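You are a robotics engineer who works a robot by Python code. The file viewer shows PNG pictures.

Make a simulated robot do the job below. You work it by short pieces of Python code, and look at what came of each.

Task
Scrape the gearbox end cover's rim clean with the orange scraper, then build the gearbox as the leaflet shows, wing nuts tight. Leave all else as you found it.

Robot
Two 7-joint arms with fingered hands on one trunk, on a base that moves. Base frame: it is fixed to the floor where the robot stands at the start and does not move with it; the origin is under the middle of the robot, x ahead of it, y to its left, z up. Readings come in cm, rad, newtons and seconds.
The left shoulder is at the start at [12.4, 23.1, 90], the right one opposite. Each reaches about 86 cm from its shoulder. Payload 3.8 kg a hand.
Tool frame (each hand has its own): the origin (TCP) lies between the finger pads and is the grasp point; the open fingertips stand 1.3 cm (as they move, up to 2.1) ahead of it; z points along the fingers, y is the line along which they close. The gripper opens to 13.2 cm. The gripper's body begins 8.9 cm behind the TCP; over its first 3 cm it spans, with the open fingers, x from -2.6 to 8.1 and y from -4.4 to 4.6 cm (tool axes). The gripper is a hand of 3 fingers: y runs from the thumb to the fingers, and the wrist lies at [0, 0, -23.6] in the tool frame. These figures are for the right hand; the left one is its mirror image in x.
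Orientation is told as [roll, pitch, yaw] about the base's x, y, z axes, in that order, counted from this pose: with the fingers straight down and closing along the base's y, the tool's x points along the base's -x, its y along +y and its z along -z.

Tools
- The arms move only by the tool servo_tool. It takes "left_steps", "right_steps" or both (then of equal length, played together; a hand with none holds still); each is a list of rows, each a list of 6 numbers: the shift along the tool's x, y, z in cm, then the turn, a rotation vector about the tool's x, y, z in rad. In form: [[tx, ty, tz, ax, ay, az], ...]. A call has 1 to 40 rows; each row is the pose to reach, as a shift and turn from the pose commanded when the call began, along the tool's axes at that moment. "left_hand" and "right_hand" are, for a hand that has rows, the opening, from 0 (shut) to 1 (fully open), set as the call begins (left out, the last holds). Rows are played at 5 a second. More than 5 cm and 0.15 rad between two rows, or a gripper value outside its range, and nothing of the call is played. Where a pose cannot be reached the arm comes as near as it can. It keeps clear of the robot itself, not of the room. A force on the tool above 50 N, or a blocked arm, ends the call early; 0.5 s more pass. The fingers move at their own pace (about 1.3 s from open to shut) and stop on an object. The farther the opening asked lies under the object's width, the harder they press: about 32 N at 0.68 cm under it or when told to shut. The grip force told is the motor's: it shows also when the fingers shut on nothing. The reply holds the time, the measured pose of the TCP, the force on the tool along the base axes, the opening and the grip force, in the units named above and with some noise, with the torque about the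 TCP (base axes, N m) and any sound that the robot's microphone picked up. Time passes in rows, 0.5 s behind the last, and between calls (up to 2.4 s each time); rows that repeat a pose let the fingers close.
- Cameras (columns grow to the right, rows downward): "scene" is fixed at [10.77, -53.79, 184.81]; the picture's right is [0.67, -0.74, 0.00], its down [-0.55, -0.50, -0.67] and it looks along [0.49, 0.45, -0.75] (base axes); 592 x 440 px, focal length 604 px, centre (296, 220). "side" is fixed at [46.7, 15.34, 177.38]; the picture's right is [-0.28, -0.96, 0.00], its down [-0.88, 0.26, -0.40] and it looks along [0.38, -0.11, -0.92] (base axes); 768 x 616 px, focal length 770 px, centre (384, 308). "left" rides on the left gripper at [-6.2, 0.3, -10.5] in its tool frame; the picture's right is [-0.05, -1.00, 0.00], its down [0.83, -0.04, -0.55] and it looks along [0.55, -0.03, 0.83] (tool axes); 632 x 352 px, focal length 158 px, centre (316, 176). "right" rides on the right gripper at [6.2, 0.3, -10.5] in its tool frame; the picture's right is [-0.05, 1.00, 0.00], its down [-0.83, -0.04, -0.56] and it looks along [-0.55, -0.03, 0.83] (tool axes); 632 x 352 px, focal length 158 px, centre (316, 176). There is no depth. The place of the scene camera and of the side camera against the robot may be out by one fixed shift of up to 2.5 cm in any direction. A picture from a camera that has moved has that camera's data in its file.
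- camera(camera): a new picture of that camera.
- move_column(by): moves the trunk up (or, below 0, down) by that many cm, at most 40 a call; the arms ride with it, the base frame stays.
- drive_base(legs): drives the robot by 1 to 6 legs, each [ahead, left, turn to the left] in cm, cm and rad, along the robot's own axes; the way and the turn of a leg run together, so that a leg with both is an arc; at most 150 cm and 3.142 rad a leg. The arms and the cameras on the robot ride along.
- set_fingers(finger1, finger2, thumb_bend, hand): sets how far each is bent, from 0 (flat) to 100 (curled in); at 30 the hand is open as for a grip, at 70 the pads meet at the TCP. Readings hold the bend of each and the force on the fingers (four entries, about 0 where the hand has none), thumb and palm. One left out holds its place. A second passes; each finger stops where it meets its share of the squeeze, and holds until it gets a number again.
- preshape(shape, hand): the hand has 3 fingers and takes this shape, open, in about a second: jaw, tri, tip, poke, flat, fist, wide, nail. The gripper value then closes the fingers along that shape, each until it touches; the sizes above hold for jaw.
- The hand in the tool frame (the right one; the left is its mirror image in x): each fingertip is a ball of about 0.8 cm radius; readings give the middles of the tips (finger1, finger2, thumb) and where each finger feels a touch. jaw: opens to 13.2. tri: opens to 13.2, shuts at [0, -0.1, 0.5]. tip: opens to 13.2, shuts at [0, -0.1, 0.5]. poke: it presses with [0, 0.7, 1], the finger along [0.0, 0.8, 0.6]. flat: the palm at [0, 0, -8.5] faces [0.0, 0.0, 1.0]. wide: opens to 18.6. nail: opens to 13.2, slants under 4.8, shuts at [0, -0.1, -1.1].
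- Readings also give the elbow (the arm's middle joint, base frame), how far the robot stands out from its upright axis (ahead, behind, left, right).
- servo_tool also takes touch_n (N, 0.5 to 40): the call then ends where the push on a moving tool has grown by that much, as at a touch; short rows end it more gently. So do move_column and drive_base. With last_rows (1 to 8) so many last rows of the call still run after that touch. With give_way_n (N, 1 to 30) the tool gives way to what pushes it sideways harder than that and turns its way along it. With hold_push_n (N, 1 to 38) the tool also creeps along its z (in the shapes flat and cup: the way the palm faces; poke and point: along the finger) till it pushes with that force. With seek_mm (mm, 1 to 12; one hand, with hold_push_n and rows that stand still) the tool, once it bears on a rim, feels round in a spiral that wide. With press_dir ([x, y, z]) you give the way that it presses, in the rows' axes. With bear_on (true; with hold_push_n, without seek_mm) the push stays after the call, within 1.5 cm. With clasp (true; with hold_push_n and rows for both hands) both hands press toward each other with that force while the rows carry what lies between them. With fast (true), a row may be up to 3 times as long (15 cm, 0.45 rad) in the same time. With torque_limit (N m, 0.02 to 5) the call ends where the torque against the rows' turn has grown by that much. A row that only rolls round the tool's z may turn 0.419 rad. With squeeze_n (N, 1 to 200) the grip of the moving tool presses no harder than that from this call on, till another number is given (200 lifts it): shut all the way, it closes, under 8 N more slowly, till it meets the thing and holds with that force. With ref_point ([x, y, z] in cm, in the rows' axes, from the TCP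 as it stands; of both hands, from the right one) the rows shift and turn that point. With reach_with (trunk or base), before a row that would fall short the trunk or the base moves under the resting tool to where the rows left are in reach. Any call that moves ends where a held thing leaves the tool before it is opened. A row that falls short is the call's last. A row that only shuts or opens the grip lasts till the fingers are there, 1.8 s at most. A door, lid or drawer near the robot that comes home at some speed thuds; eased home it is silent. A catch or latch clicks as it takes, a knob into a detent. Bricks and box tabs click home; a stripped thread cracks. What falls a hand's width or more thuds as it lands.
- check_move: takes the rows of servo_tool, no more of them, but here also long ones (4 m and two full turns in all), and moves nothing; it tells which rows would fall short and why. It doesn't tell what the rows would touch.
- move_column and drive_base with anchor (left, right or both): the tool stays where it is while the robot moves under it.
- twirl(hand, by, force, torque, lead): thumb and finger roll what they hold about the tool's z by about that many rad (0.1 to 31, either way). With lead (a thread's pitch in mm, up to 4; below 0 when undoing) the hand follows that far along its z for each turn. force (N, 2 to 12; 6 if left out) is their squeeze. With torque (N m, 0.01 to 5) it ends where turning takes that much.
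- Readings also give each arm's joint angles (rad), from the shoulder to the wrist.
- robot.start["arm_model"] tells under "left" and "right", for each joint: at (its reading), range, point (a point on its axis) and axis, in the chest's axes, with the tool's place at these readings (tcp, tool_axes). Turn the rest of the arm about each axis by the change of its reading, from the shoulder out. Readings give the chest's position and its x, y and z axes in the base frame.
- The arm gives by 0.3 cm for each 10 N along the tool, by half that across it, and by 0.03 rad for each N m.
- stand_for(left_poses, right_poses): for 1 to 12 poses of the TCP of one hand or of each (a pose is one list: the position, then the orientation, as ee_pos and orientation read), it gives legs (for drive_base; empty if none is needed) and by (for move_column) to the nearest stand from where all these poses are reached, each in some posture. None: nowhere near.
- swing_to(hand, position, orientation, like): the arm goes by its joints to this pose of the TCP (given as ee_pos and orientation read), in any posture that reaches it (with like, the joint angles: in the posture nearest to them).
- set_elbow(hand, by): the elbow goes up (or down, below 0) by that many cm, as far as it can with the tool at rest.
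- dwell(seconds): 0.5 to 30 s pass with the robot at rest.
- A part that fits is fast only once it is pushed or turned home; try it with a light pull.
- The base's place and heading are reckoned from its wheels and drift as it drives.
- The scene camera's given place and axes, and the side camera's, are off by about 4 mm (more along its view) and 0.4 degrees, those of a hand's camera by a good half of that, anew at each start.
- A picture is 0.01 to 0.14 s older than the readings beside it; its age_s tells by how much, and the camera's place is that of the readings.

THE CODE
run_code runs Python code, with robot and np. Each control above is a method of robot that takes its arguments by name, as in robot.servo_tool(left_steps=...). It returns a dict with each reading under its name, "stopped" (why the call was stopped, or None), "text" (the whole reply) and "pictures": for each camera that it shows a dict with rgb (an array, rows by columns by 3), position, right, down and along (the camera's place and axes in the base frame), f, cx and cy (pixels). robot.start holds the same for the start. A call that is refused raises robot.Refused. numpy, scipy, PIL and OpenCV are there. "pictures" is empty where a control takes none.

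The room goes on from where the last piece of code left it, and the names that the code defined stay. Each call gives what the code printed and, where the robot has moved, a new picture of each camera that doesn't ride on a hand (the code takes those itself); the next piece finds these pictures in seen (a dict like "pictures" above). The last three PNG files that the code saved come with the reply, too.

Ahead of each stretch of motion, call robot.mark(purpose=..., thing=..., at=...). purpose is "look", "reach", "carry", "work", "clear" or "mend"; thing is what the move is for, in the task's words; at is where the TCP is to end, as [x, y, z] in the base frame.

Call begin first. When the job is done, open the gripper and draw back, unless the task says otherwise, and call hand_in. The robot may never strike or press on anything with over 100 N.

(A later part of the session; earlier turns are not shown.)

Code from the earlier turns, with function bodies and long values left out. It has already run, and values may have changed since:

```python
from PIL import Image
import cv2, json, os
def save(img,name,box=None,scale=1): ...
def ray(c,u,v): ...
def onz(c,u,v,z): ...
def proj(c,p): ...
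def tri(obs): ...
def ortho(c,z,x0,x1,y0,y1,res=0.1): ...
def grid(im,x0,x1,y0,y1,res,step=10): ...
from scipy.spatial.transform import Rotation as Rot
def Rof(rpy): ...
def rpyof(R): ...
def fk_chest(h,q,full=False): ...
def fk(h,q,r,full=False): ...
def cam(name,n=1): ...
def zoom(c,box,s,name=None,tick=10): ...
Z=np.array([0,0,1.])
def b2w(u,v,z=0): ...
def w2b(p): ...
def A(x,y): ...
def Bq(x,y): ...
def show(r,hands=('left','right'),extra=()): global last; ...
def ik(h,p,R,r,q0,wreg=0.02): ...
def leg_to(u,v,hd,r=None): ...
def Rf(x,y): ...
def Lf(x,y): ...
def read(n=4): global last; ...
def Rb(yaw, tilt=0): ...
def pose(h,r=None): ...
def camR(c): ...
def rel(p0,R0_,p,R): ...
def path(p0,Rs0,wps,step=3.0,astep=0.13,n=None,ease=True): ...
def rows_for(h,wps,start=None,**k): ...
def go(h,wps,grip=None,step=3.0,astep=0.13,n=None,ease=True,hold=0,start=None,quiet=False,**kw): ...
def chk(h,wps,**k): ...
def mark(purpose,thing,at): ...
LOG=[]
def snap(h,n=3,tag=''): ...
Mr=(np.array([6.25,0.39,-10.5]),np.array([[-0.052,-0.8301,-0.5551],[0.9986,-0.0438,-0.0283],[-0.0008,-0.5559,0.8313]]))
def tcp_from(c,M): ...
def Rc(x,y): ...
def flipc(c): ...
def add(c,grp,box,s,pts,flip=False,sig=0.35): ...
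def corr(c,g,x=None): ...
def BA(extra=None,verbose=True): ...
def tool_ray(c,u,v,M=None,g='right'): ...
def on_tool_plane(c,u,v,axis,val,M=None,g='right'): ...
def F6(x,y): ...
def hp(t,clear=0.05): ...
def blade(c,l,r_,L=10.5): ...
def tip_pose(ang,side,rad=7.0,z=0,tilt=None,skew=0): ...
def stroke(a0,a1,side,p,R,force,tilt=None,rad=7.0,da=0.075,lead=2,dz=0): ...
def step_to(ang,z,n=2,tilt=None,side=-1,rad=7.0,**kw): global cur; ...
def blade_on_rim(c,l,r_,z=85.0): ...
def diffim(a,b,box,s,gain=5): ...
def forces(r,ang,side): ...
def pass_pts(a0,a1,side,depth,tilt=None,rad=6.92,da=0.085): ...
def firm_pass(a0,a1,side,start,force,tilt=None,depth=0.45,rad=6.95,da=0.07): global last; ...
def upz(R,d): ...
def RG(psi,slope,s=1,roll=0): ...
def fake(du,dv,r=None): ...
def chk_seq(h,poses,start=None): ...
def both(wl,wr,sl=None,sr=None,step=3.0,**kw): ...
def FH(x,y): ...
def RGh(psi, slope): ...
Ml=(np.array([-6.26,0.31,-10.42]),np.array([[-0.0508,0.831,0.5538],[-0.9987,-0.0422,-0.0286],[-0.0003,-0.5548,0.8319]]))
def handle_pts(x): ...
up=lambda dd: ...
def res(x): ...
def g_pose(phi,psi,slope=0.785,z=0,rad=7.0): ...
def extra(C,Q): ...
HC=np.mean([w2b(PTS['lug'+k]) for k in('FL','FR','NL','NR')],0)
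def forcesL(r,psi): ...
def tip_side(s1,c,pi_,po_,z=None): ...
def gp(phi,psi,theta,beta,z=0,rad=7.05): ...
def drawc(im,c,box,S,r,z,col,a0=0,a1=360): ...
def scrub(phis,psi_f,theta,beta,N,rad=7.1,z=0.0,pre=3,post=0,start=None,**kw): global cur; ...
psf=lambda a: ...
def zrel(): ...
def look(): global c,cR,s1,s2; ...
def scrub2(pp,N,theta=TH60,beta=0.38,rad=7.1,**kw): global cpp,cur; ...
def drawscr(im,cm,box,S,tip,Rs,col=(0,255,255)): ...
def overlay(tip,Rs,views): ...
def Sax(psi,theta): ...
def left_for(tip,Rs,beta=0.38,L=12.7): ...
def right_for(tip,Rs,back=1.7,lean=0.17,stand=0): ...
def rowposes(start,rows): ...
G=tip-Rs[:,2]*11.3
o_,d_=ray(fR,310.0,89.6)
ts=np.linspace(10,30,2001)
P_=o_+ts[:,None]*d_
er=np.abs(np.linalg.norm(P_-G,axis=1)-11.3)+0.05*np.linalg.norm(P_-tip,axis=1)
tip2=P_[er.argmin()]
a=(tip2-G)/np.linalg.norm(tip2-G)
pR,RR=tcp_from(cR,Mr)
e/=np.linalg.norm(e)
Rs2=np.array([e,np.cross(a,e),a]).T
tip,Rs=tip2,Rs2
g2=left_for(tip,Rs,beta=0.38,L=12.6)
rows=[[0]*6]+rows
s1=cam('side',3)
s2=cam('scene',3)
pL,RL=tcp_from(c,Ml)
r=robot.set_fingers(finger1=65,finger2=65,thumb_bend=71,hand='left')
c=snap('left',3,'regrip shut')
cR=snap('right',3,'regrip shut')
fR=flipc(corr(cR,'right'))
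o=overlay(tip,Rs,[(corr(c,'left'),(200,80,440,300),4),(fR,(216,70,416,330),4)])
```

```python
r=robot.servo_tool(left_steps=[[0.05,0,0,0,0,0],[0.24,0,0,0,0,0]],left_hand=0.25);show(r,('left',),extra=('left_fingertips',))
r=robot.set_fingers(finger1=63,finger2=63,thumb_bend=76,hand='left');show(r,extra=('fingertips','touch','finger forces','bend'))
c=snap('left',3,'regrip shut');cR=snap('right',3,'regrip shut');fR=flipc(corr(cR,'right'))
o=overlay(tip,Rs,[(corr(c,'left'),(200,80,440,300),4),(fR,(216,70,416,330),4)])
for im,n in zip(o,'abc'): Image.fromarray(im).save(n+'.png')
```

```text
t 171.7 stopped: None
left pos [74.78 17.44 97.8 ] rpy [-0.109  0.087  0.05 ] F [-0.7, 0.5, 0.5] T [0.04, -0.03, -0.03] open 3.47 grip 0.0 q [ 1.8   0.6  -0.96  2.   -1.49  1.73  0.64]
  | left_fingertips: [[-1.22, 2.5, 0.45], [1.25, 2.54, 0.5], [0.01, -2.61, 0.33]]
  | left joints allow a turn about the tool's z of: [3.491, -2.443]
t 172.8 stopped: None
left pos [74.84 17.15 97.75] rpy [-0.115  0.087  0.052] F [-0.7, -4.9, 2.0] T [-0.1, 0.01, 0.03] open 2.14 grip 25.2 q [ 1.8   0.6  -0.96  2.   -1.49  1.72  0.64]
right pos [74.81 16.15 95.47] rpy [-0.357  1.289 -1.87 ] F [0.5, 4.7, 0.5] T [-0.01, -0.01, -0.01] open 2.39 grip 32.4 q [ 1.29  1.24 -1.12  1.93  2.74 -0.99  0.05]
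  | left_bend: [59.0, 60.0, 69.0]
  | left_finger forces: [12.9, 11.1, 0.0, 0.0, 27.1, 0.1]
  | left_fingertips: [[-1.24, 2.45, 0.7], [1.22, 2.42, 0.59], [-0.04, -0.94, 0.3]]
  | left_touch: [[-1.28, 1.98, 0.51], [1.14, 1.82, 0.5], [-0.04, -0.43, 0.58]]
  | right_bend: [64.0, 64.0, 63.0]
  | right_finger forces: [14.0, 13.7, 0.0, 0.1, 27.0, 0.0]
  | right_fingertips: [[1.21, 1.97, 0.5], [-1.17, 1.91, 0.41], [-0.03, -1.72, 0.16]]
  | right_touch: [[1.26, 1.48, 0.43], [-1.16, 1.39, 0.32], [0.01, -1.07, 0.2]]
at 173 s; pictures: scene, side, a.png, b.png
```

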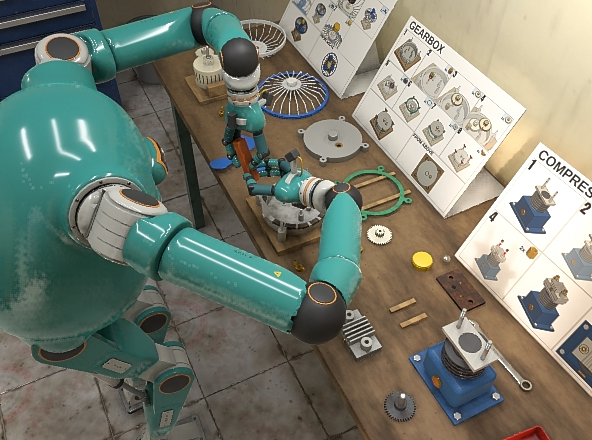

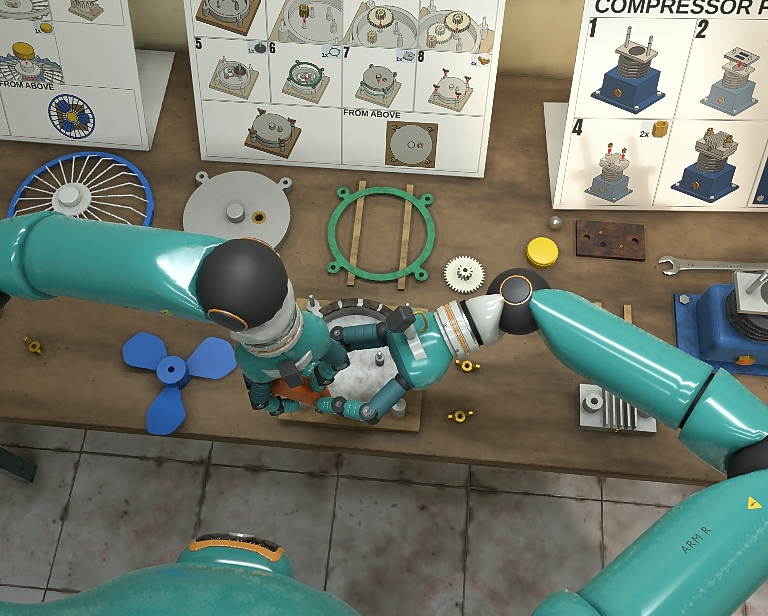

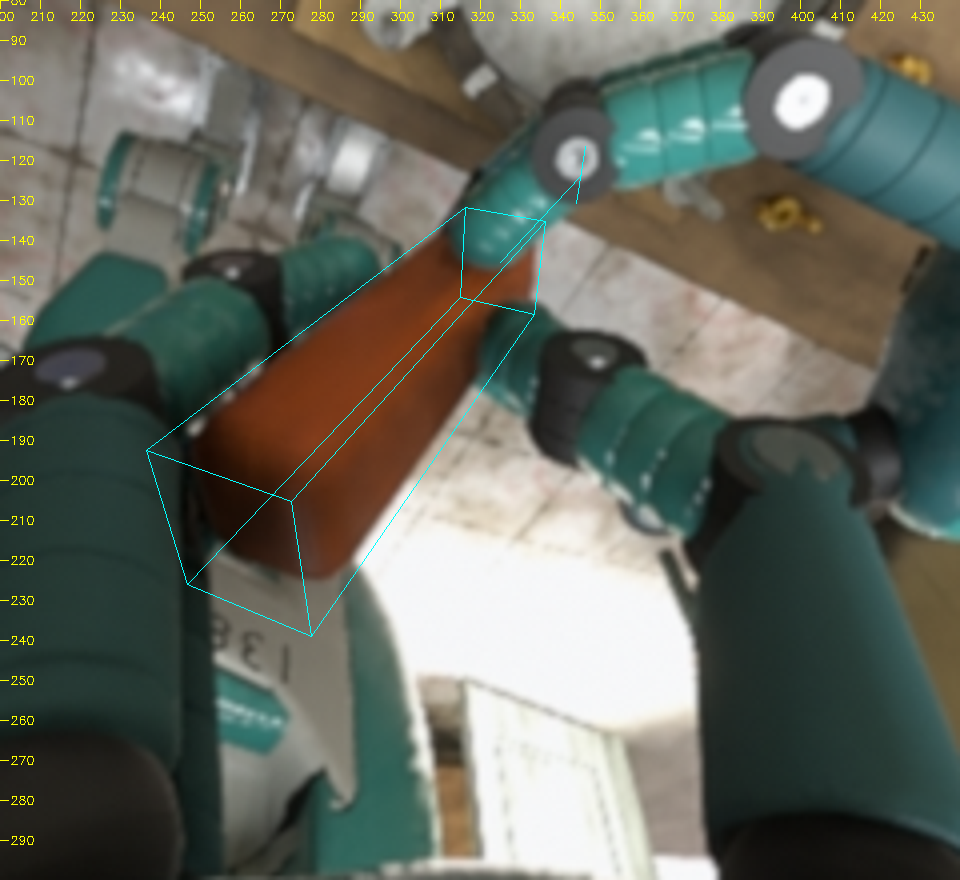

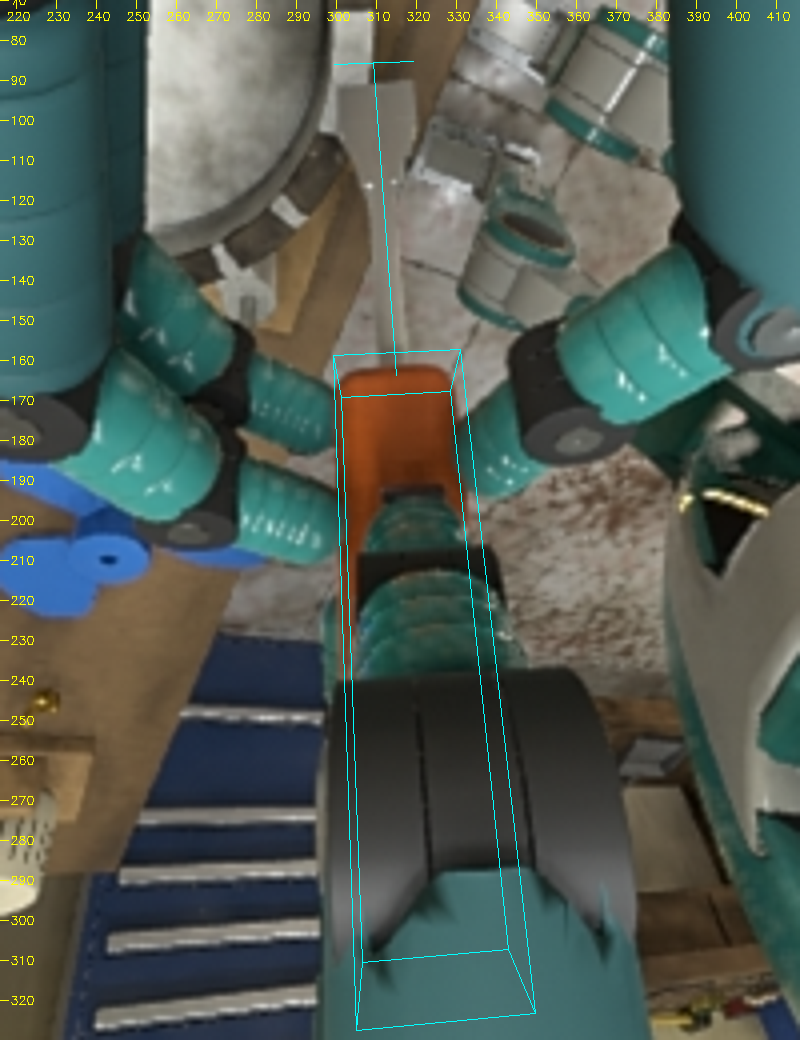

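```python
pR,RR=pose('right')
watch=(b2w(69,15,97),Rb(0,0))
rows=[[0]*6]+rows_for('right',[(pR-RR[:,2]*5,RR),watch],step=3.2)
mark('clear','orange scraper',watch[0])
r=robot.servo_tool(right_steps=rows,right_hand=0.36);show(r,extra=('left_fingertips','left_touch','left_finger forces','left_bend'))
look()
zoom(c,(200,80,440,300),4,'c.png')
```

```text
t 178.4 stopped: None
left pos [74.76 17.38 97.61] rpy [-0.109  0.087  0.051] F [-0.1, -0.6, -1.1] T [-0.02, 0.0, -0.01] open 2.12 grip 24.3 q [ 1.8   0.6  -0.96  2.   -1.49  1.72  0.64]
right pos [ 69.57 -11.03  97.23] rpy [ 0.001  0.005 -0.365] F [0.4, 0.0, 0.3] T [0.0, 0.01, 0.0] open 4.73 grip 0.0 q [ 1.42  1.63 -0.83  2.1   1.79 -1.64 -0.7 ]
  | left_bend: [59.0, 60.0, 69.0]
  | left_finger forces: [13.5, 11.4, 0.0, 0.0, 23.6, 0.0]
  | left_fingertips: [[-1.19, 2.61, 0.69], [1.21, 2.51, 0.67], [0.05, -0.83, 0.42]]
  | left_touch: [[-1.15, 2.12, 0.56], [1.12, 2.0, 0.54], [0.02, -0.28, 0.47]]
  | right joints allow a turn about the tool's z of: [3.665, -2.269]
at 178 s; pictures: scene, side, a.png, b.png, c.png
```

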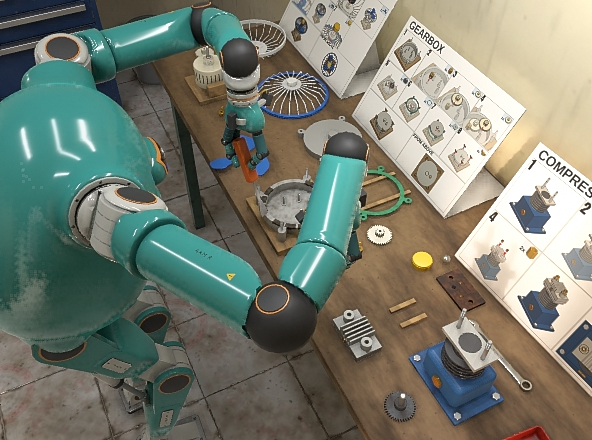

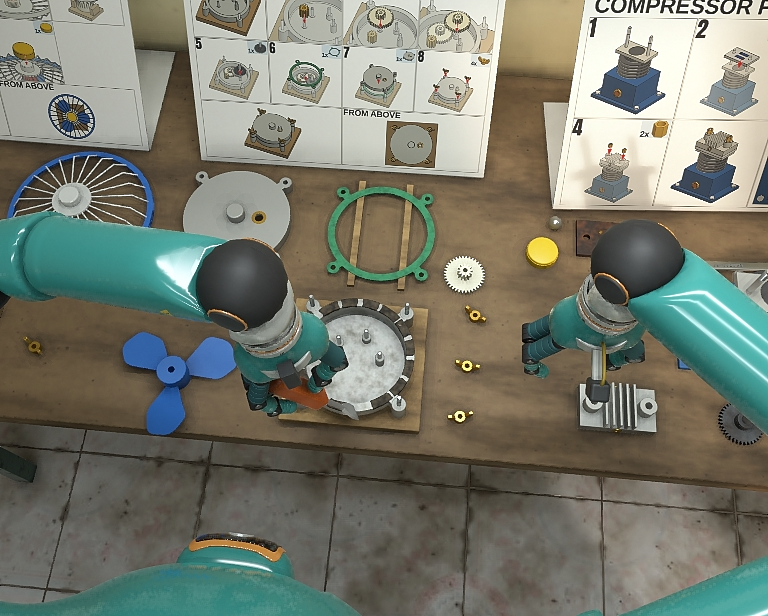

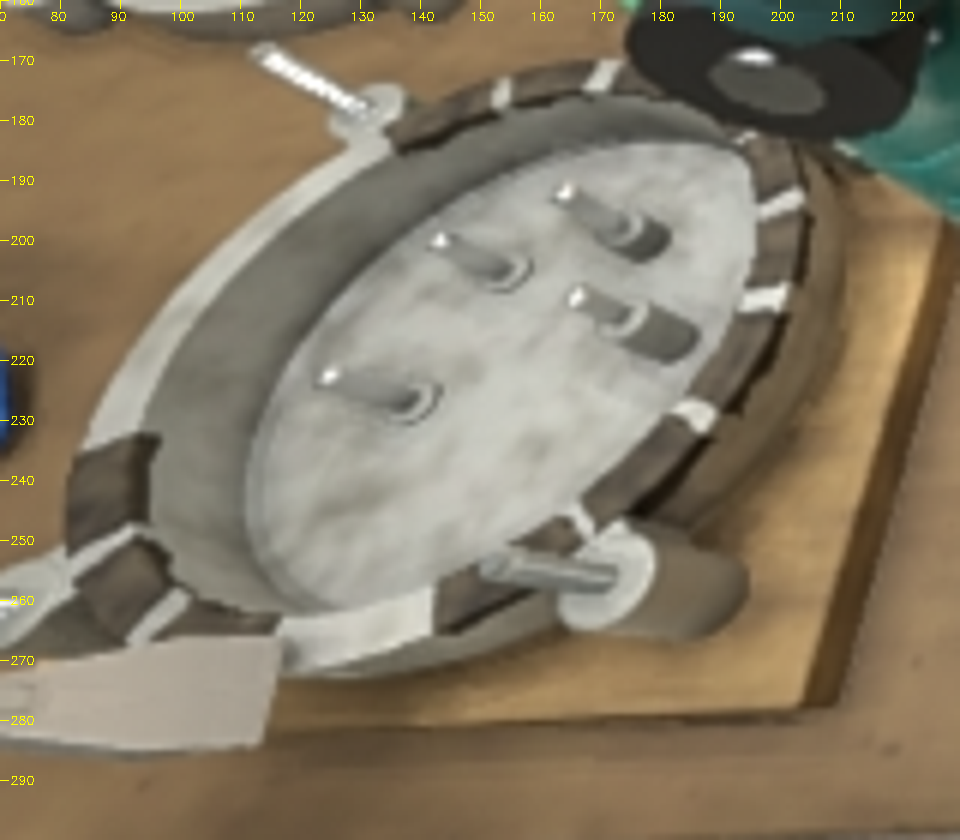

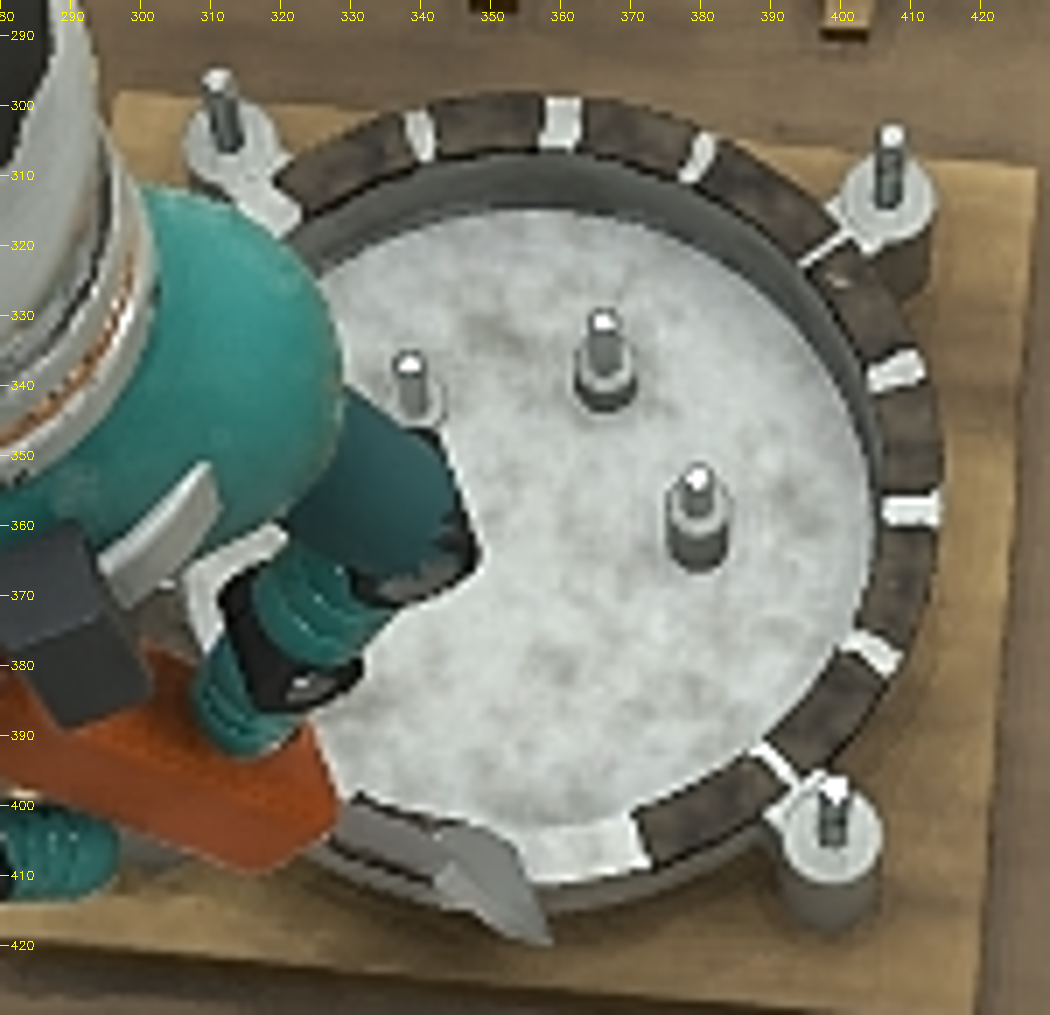

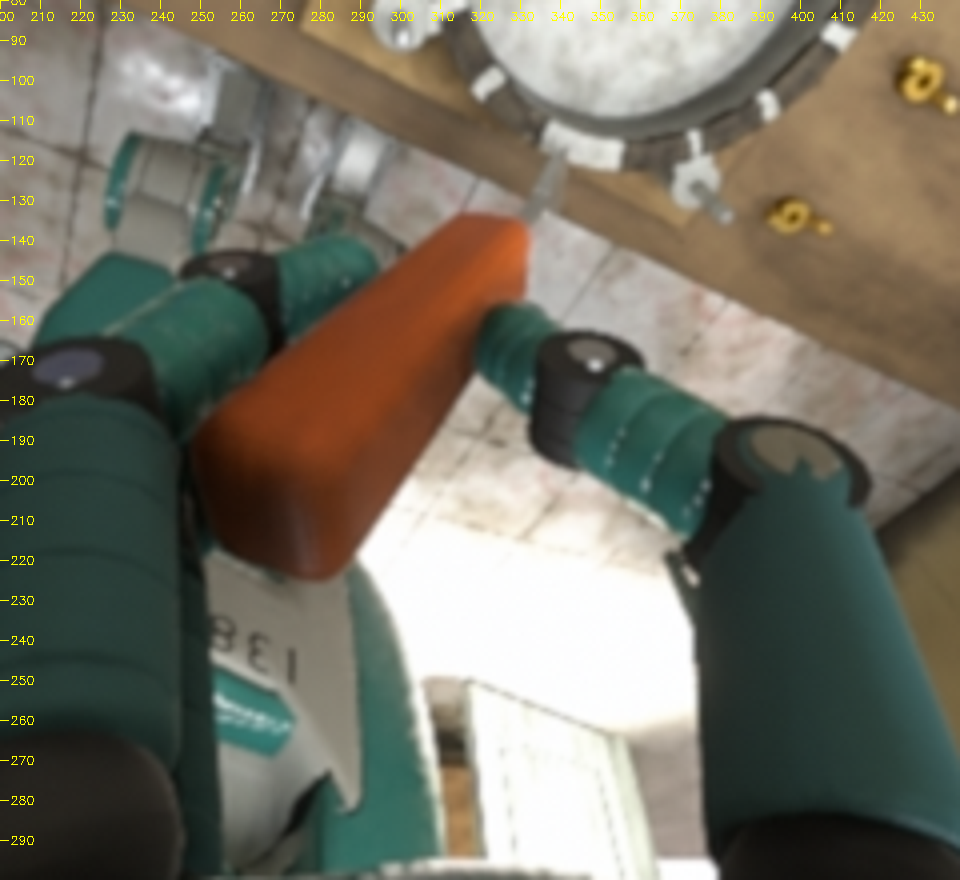

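```python
fR=flipc(corr(cR,'right'));cs=corr(s1,'side')
po,e1=tri([(fR,113.5,284),(cs,358.7,420)]);pi_,e2=tri([(fR,116.8,265.6),(cs,353.5,406)])
pL,RL=tcp_from(c,Ml)
print(w2b(po),w2b(pi_),e1,e2,np.linalg.norm(po-pi_))
tg=RL.T@((po+pi_)/2-pL);ev=RL.T@(po-pi_);print('tip in L',tg,'edge',ev/np.linalg.norm(ev))
d=tg-np.array([0,0.87,0.5]);print('L',np.linalg.norm(d),'beta',np.arctan2(-d[1],d[2]))
```

```text
[63.51 38.01 85.75] [65.3  38.81 85.71] [array([-0.1,  0.4]), array([-0. , -0.3])] [array([-0.1,  1. ]), array([-0.1, -0.9])] 1.9548805195988546
tip in L [ 0.09 -3.37 12.25] edge [1.   0.   0.06]
L 12.490447408948203 beta 0.3464460393800863
at 178 s; pictures: none, as the robot has not moved
```

```python
def gp(phi,psi,theta,beta,z=0,rad=7.05):
    tg=np.array([0.09,0.87-12.5*np.sin(beta),0.5+12.5*np.cos(beta)])
    R_=RG(psi,theta+beta,1);tip=b2w(HC[0]+rad*np.cos(phi),HC[1]+rad*np.sin(phi),HC[2]+z)
    return tip-R_@tg,R_
TH55=np.radians(55)
def G(a,b,z=0,th=TH55,be=0.35,rad=7.05): return gp(np.radians(a),np.radians(b),th,be,z,rad)
seq=[G(a,a+90,0.6) for a in (170,140,106)]+[G(a,a+90) for a in np.arange(120,421,10)]
chk_seq('left',seq)
print([(i+4,a) for i,a in enumerate(np.arange(120,421,10))][-12:])
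```

```text
left hand would fall short: row 29, 30, 31, 32, 33 (row 29: the arm is stretched; short by 0.4 cm and 0.052 rad; another posture of the arm reaches the last pose; with reach_with the robot looks for a place from which the rows are in reach)
left fingertips at the last pose, as now bent (base frame): [[91.6, 7.5, 94.7], [93.5, 9.1, 94.8], [90.6, 10.7, 96.0]]
[(23, np.int64(310)), (24, np.int64(320)), (25, np.int64(330)), (26, np.int64(340)), (27, np.int64(350)), (28, np.int64(360)), (29, np.int64(370)), (30, np.int64(380)), (31, np.int64(390)), (32, np.int64(400)), (33, np.int64(410)), (34, np.int64(420))]
at 178 s; pictures: scene, side
```

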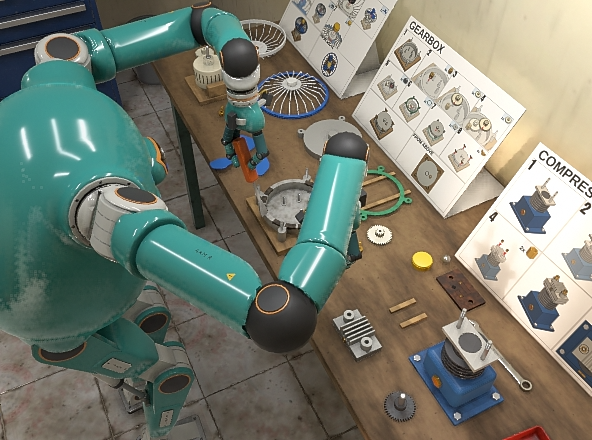

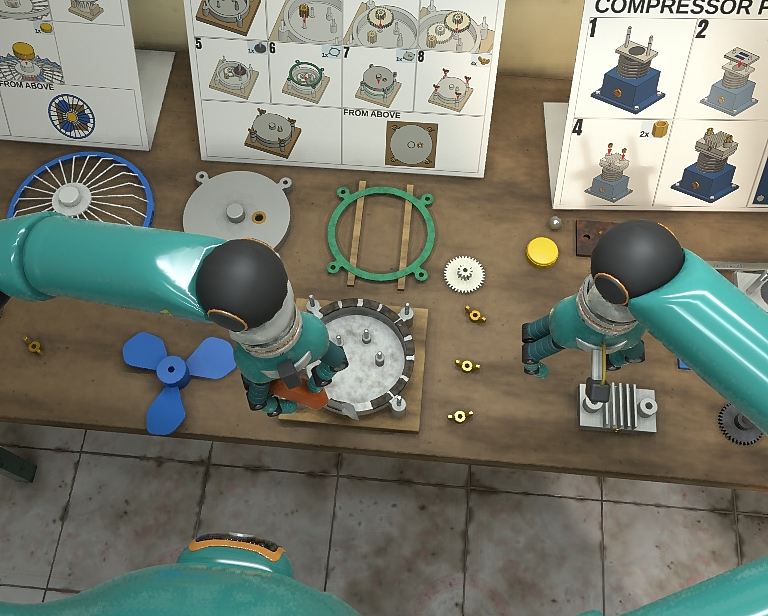

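```python
wp=[G(a,a+90+sk,z) for a,sk,z in ((178,8,0.9),(160,2,0.9),(135,0,0.9),(115,0,0.7),(105,0,0.1))]
mark('reach','gearbox rim',wp[-1][0])
r=go('left',wp,start=(pL,RL));cur=wp[-1];cpp=(105,195)
def scrub2(pp,N,theta=TH55,beta=0.35,rad=7.05,**kw):
    global cur,cpp
    p0,R0=cur;z=p0[2]-gp(0,0,theta,beta,0,rad)[0][2]
    seq=[];prev=cpp
    for x in pp:
        n=max(1,int(np.ceil(abs(x[1]-prev[1])/8.4)))
        seq+=[(prev[0]+(x[0]-prev[0])*k/n,prev[1]+(x[1]-prev[1])*k/n) for k in range(1,n+1)];prev=x
    poses=[gp(np.radians(a),np.radians(b),theta,beta,z,rad) for a,b in seq]
    rows=[rel(p0,R0,*x) for x in poses];print('rows',len(rows))
    mark('work','gearbox rim',poses[-1][0])
    r=robot.servo_tool(left_steps=rows,hold_push_n=N,press_dir=[float(x) for x in R0.T@(-Z)],**kw)
    show(r,('left',));forcesL(r,np.radians(seq[-1][1]));print('bench',w2b(r['left_ee_pos']),'plan',w2b(poses[-1][0]))
    cur=(np.array([poses[-1][0][0],poses[-1][0][1],r['left_ee_pos'][2]]),poses[-1][1]);cpp=seq[-1]
    return r
def look():
    global c,cR,s1,s2
    c=snap('left',3,'scrub');cR=cam('right',4);s1=cam('side',4);s2=cam('scene',4)
    zoom(flipc(cR),(60,160,220,300),5,'a.png');zoom(s1,(280,285,430,430),6,'b.png');zoom(c,(200,0,460,300),3,'c.png')
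pp=[(105,195)]*3+[(107,197),(111,201)]+[(a,a+90) for a in np.linspace(117,208,14)]
r=scrub2(pp,14)
look()
```

```text
t 182.1 stopped: None
left pos [88.93 16.93 96.27] rpy [-0.262 -0.001 -1.677] F [-0.8, -0.1, 0.1] T [0.04, 0.01, -0.02] open 2.1 grip 25.3 q [ 1.86  0.61 -1.1   1.35 -1.34  1.79 -1.7 ]
  | left_bend: [59.0, 59.0, 69.0]
  | left_finger forces: [13.6, 12.0, 0.1, 0.0, 24.2, 0.0]
  | left_fingertips: [[-1.19, 2.61, 0.69], [1.21, 2.51, 0.67], [-0.02, -0.73, 0.22]]
  | left joints allow a turn about the tool's z of: [1.222, -5.411]
  bench [76.88 47.81 96.27] rows 16
rows 19
t 186.4 stopped: None
left pos [74.07 16.45 96.84] rpy [-0.26  -0.009  0.116] F [-0.5, 4.7, 13.8] T [0.16, -0.05, -0.01] open 1.77 grip 27.8 q [ 1.92  0.69 -1.13  2.16 -1.61  1.49  0.82]
  | left joints allow a turn about the tool's z of: [3.665, -2.094]
t 186.4 Fn 14.7 Ffwd -4.7 Fleft 0.1 Tpitch 0.153 None [[-1.24, 3.19, 0.76], [1.22, 1.88, 0.46], [-0.07, 0.23, -0.36]] [22.6, 9.4, 0.0, 0.1, 24.1, 0.1] [[-0.97, 2.82, 0.73], [0.6, 1.71, 0.35], [-0.26, 0.8, -0.31]] [] [ 1.92  0.69 -1.13  2.16 -1.61  1.49  0.82]
bench [63.18 42.01 96.84] plan [63.1  41.76 96.02]
at 186 s; pictures: scene, side, a.png, b.png, c.png
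```

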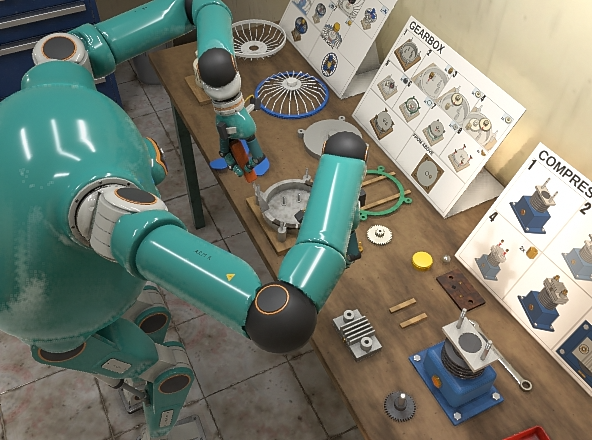

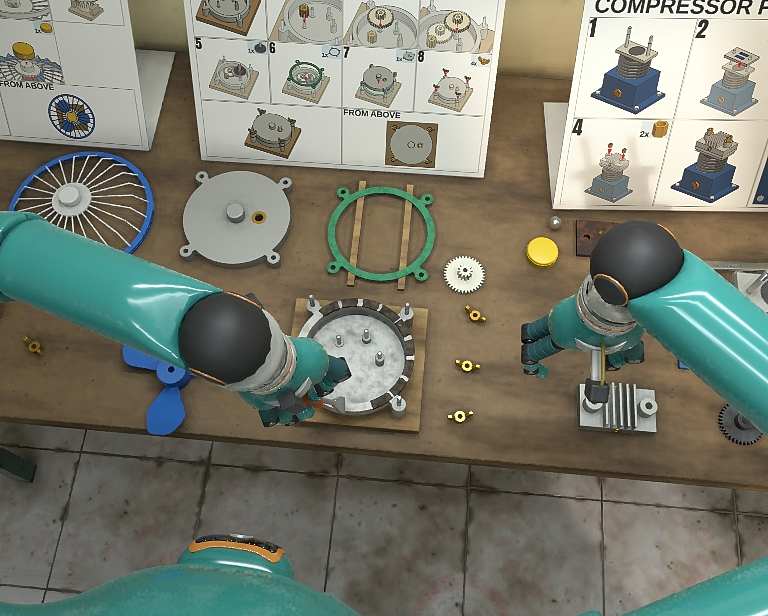

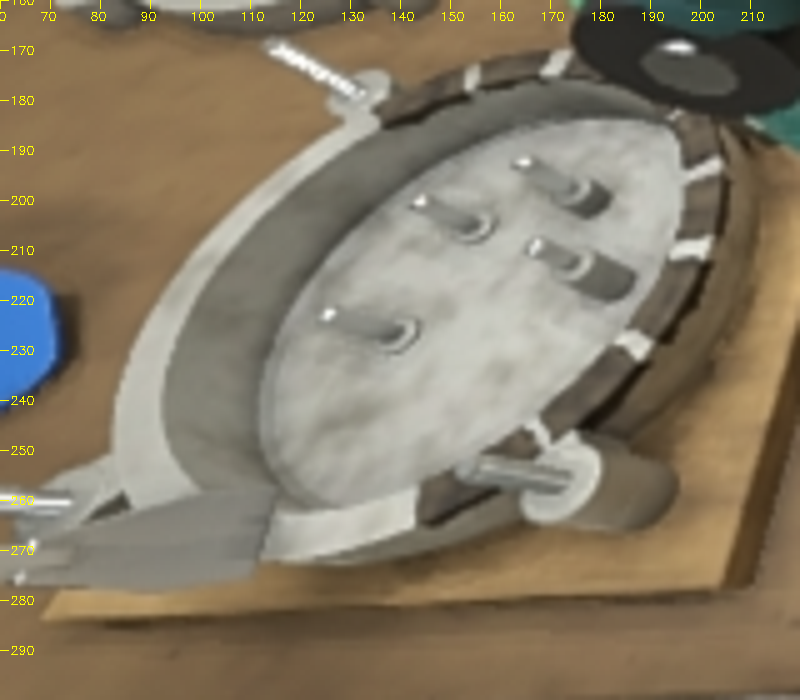

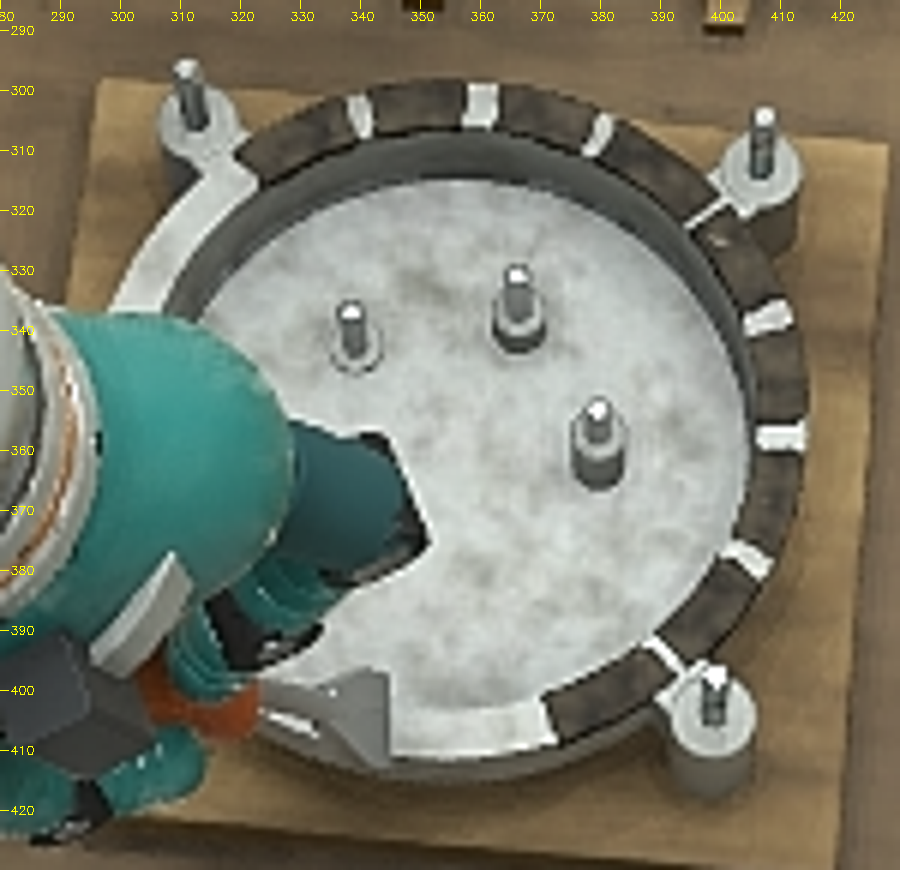

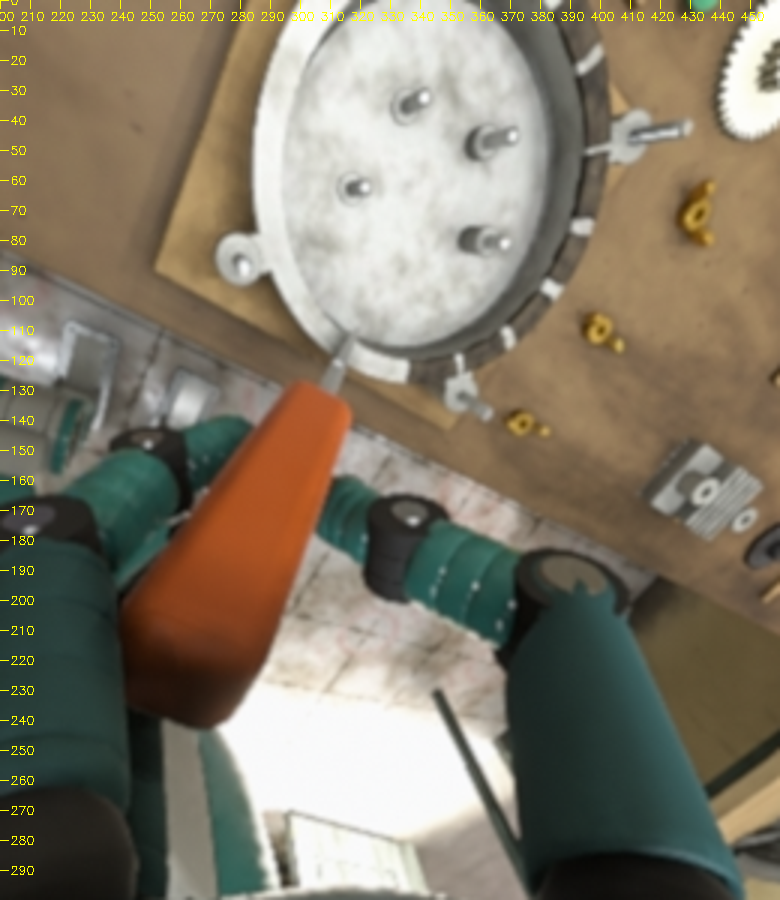

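```python
fR=flipc(corr(cR,'right'));cs=corr(s1,'side')
po,e1=tri([(fR,110,275),(cs,345,412.5)]);pi_,e2=tri([(fR,115.5,257.7),(cs,345,397)])
pL,RL=tcp_from(c,Ml)
print(w2b(po),w2b(pi_),e1,e2,np.linalg.norm(po-pi_))
tg=RL.T@((po+pi_)/2-pL);ev=RL.T@(po-pi_);print('tip in L',tg,'edge',ev/np.linalg.norm(ev))
def scr_axes(tg,C,roll):
    a=(tg-C)/np.linalg.norm(tg-C);n=np.array([-np.sin(roll),np.cos(roll),0]);n-=a*(n@a);n/=np.linalg.norm(n);return np.array([np.cross(n,a),n,a]).T
SL=scr_axes(tg,np.array([-0.6,1.7,0.2]),np.radians(27));print(SL.round(2),np.linalg.norm(tg-[-0.6,1.7,0.2]),[w2b(RL@SL[:,i]) for i in range(3)])
o=overlay(pL+RL@tg,RL@SL,[(corr(c,'left'),(200,80,440,300),4),(corr(s2,'scene'),(205,120,325,235),8)])
for im,n in zip(o,'ab'): Image.fromarray(im).save(n+'.png')
ims=[np.array(Image.fromarray(flipc(LOG[i])['rgb'][20:260,170:490]).resize((640,480),Image.BICUBIC)) for i in (15,16,26,27)]
Image.fromarray(np.vstack([np.hstack(ims[:2]),np.hstack(ims[2:])])).save('c.png')
```

```text
[64.49 39.79 85.08] [66.33 39.96 85.41] [array([0. , 0.2]), array([-0. , -0.2])] [array([ 0., -0.]), array([ 0., -0.])] 1.8731560550063913
tip in L [-0.94  0.18 11.88] edge [0.91 0.41 0.07]
[[ 0.89 -0.46 -0.03]
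 [ 0.45  0.88 -0.13]
 [ 0.08  0.1   0.99]] 11.784209222756175 [array([-0.98, -0.05, -0.21]), array([ 0.02,  0.95, -0.32]), array([ 0.21, -0.32, -0.92])]
at 186 s; pictures: a.png, b.png, c.png
```

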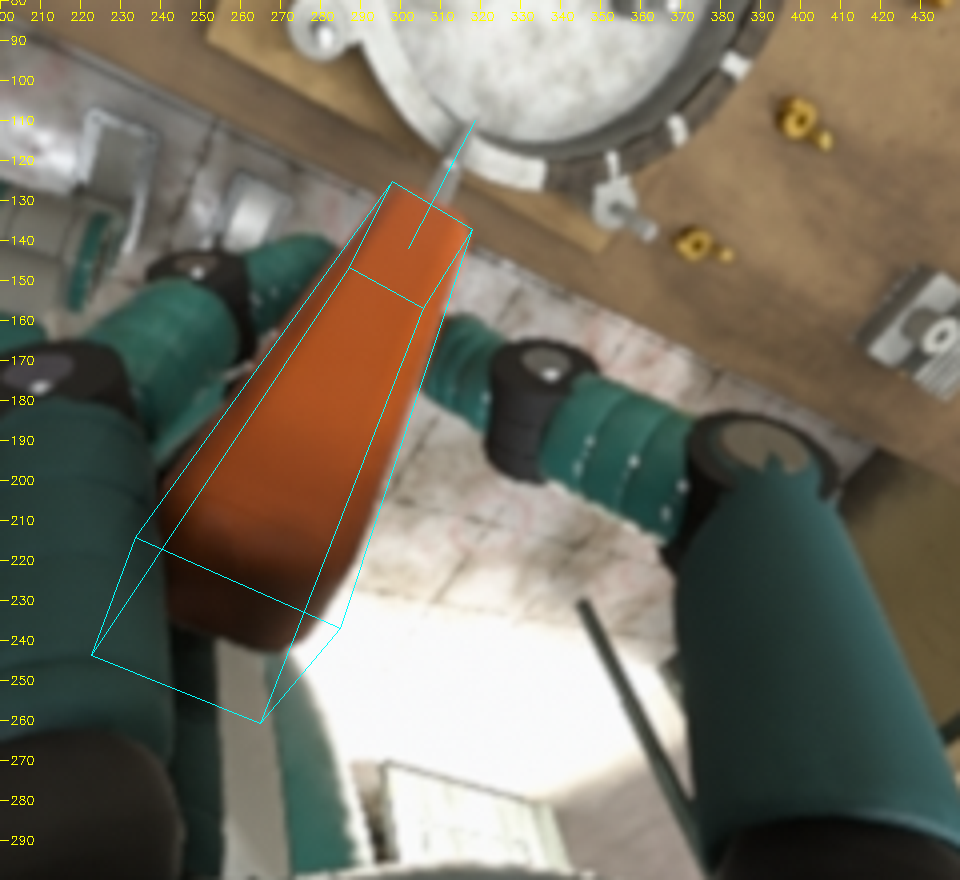

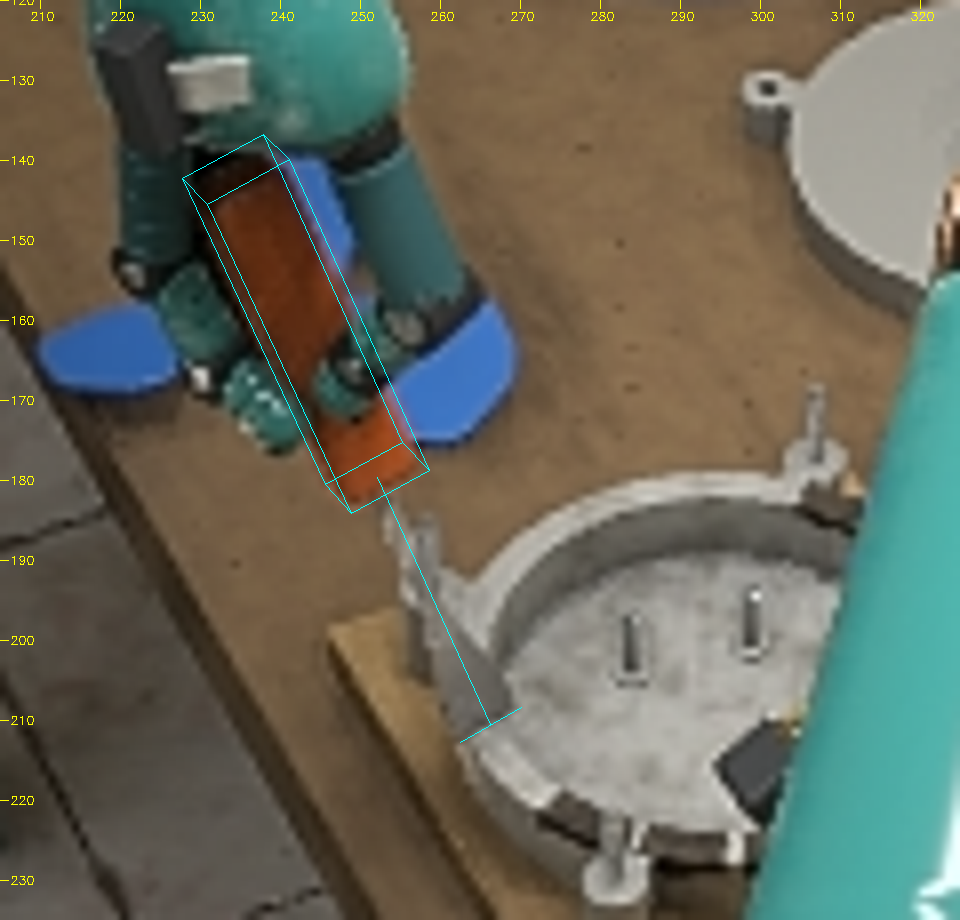

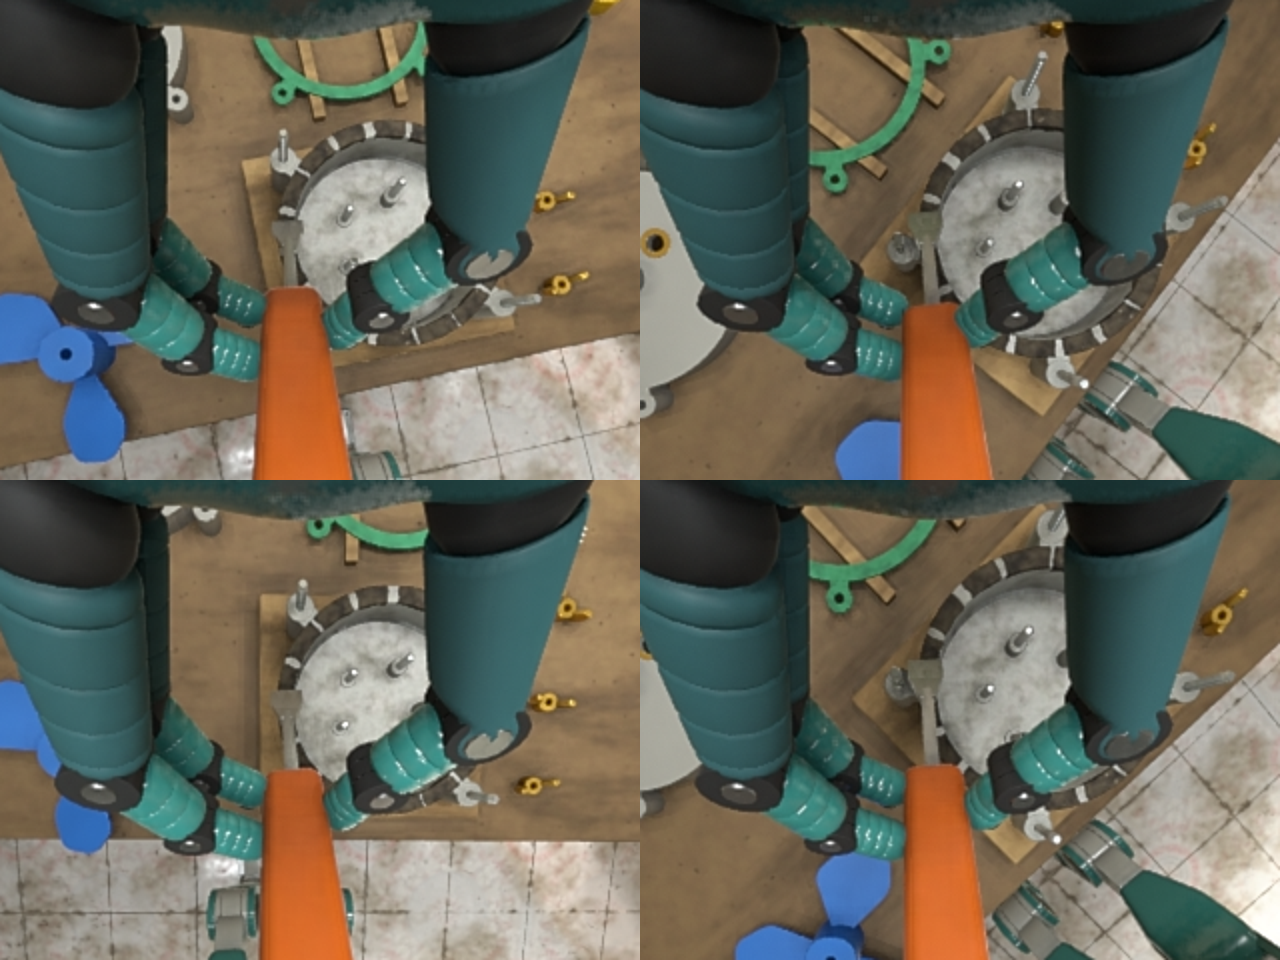

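```python
TG=tg.copy();TH2=np.radians(72)
def G2(a,b,z=0,rad=7.05,th=None):
    Rs=Sax(np.radians(b-27),th or TH2);R=Rs@SL.T
    return b2w(HC[0]+rad*np.cos(np.radians(a)),HC[1]+rad*np.sin(np.radians(a)),HC[2]+z)-R@TG,R
print(w2b(G2(180,270)[1][:,2]))
chk_seq('left',[G2(a,a+90,0.5) for a in np.arange(200,421,10)])
```

```text
[-0.17 -0.15 -0.97]
every row is in reach
left fingertips at the last pose, as now bent (base frame): [[88.3, 10.0, 95.2], [89.4, 12.4, 95.9], [87.4, 12.7, 96.9]]
at 186 s; pictures: scene, side
```

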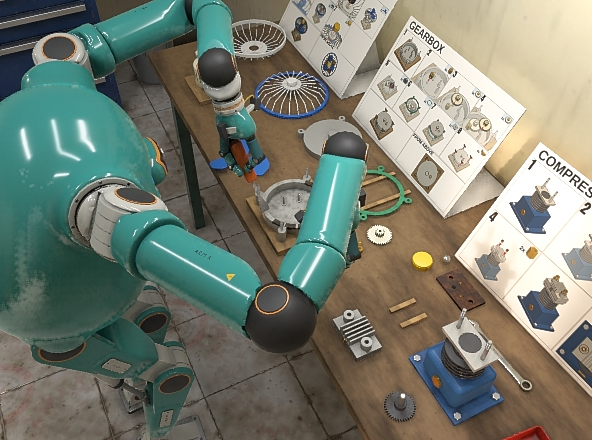

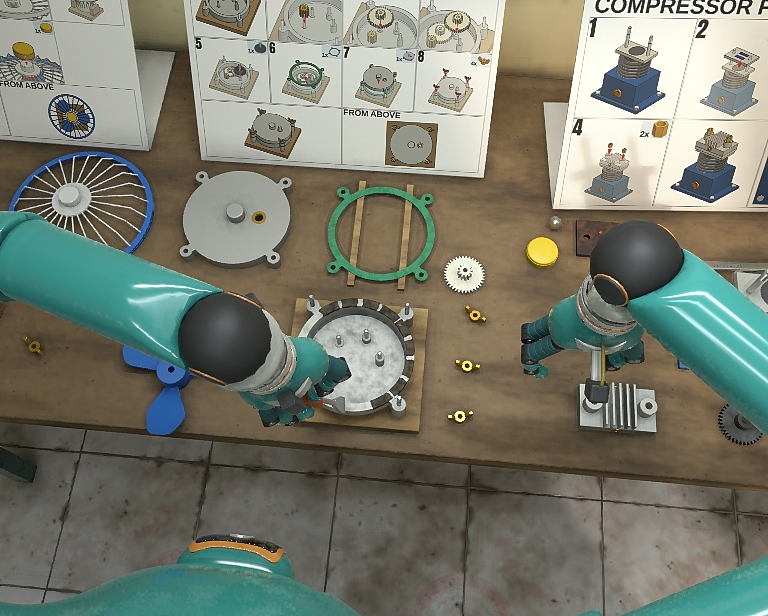

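```python
st=(cur[0]-Z*0.42,cur[1])
wp=[G2(180,297,1.0,6.9),G2(203,305,1.1,6.8),G2(225,318,1.0,6.8),G2(248,338,0.5,7.0)]
mark('reach','gearbox rim',wp[-1][0])
r=go('left',wp,start=st);cur=wp[-1];cpp=(248,338);forcesL(r,np.radians(338))
look()
```

```text
t 188.7 stopped: None
left pos [76.53  7.54 97.08] rpy [-0.155  0.172  0.795] F [-0.4, 0.7, 0.0] T [-0.01, 0.03, 0.0] open 1.82 grip 23.3 q [ 1.99  0.49 -1.19  1.74 -1.56  1.46  1.3 ]
  | left_bend: [55.0, 63.0, 76.0]
  | left_finger forces: [18.4, 8.0, 0.0, 0.0, 19.7, 0.1]
  | left_fingertips: [[-1.24, 3.19, 0.76], [1.22, 1.88, 0.46], [-0.03, 0.26, -0.32]]
  | left joints allow a turn about the tool's z of: [4.189, -1.745]
  bench [68.69 34.58 97.08] rows 10
t 188.7 Fn 0.9 Ffwd -0.8 Fleft 0.2 Tpitch 0.015 None [[-1.24, 3.19, 0.76], [1.22, 1.88, 0.46], [-0.03, 0.26, -0.32]] [18.4, 8.0, 0.0, 0.0, 19.7, 0.1] [[-1.02, 2.91, 0.72], [0.67, 1.87, 0.4], [-0.24, 0.81, -0.31]] [] [ 1.99  0.49 -1.19  1.74 -1.56  1.46  1.3 ]
at 189 s; pictures: scene, side, a.png, b.png, c.png
```

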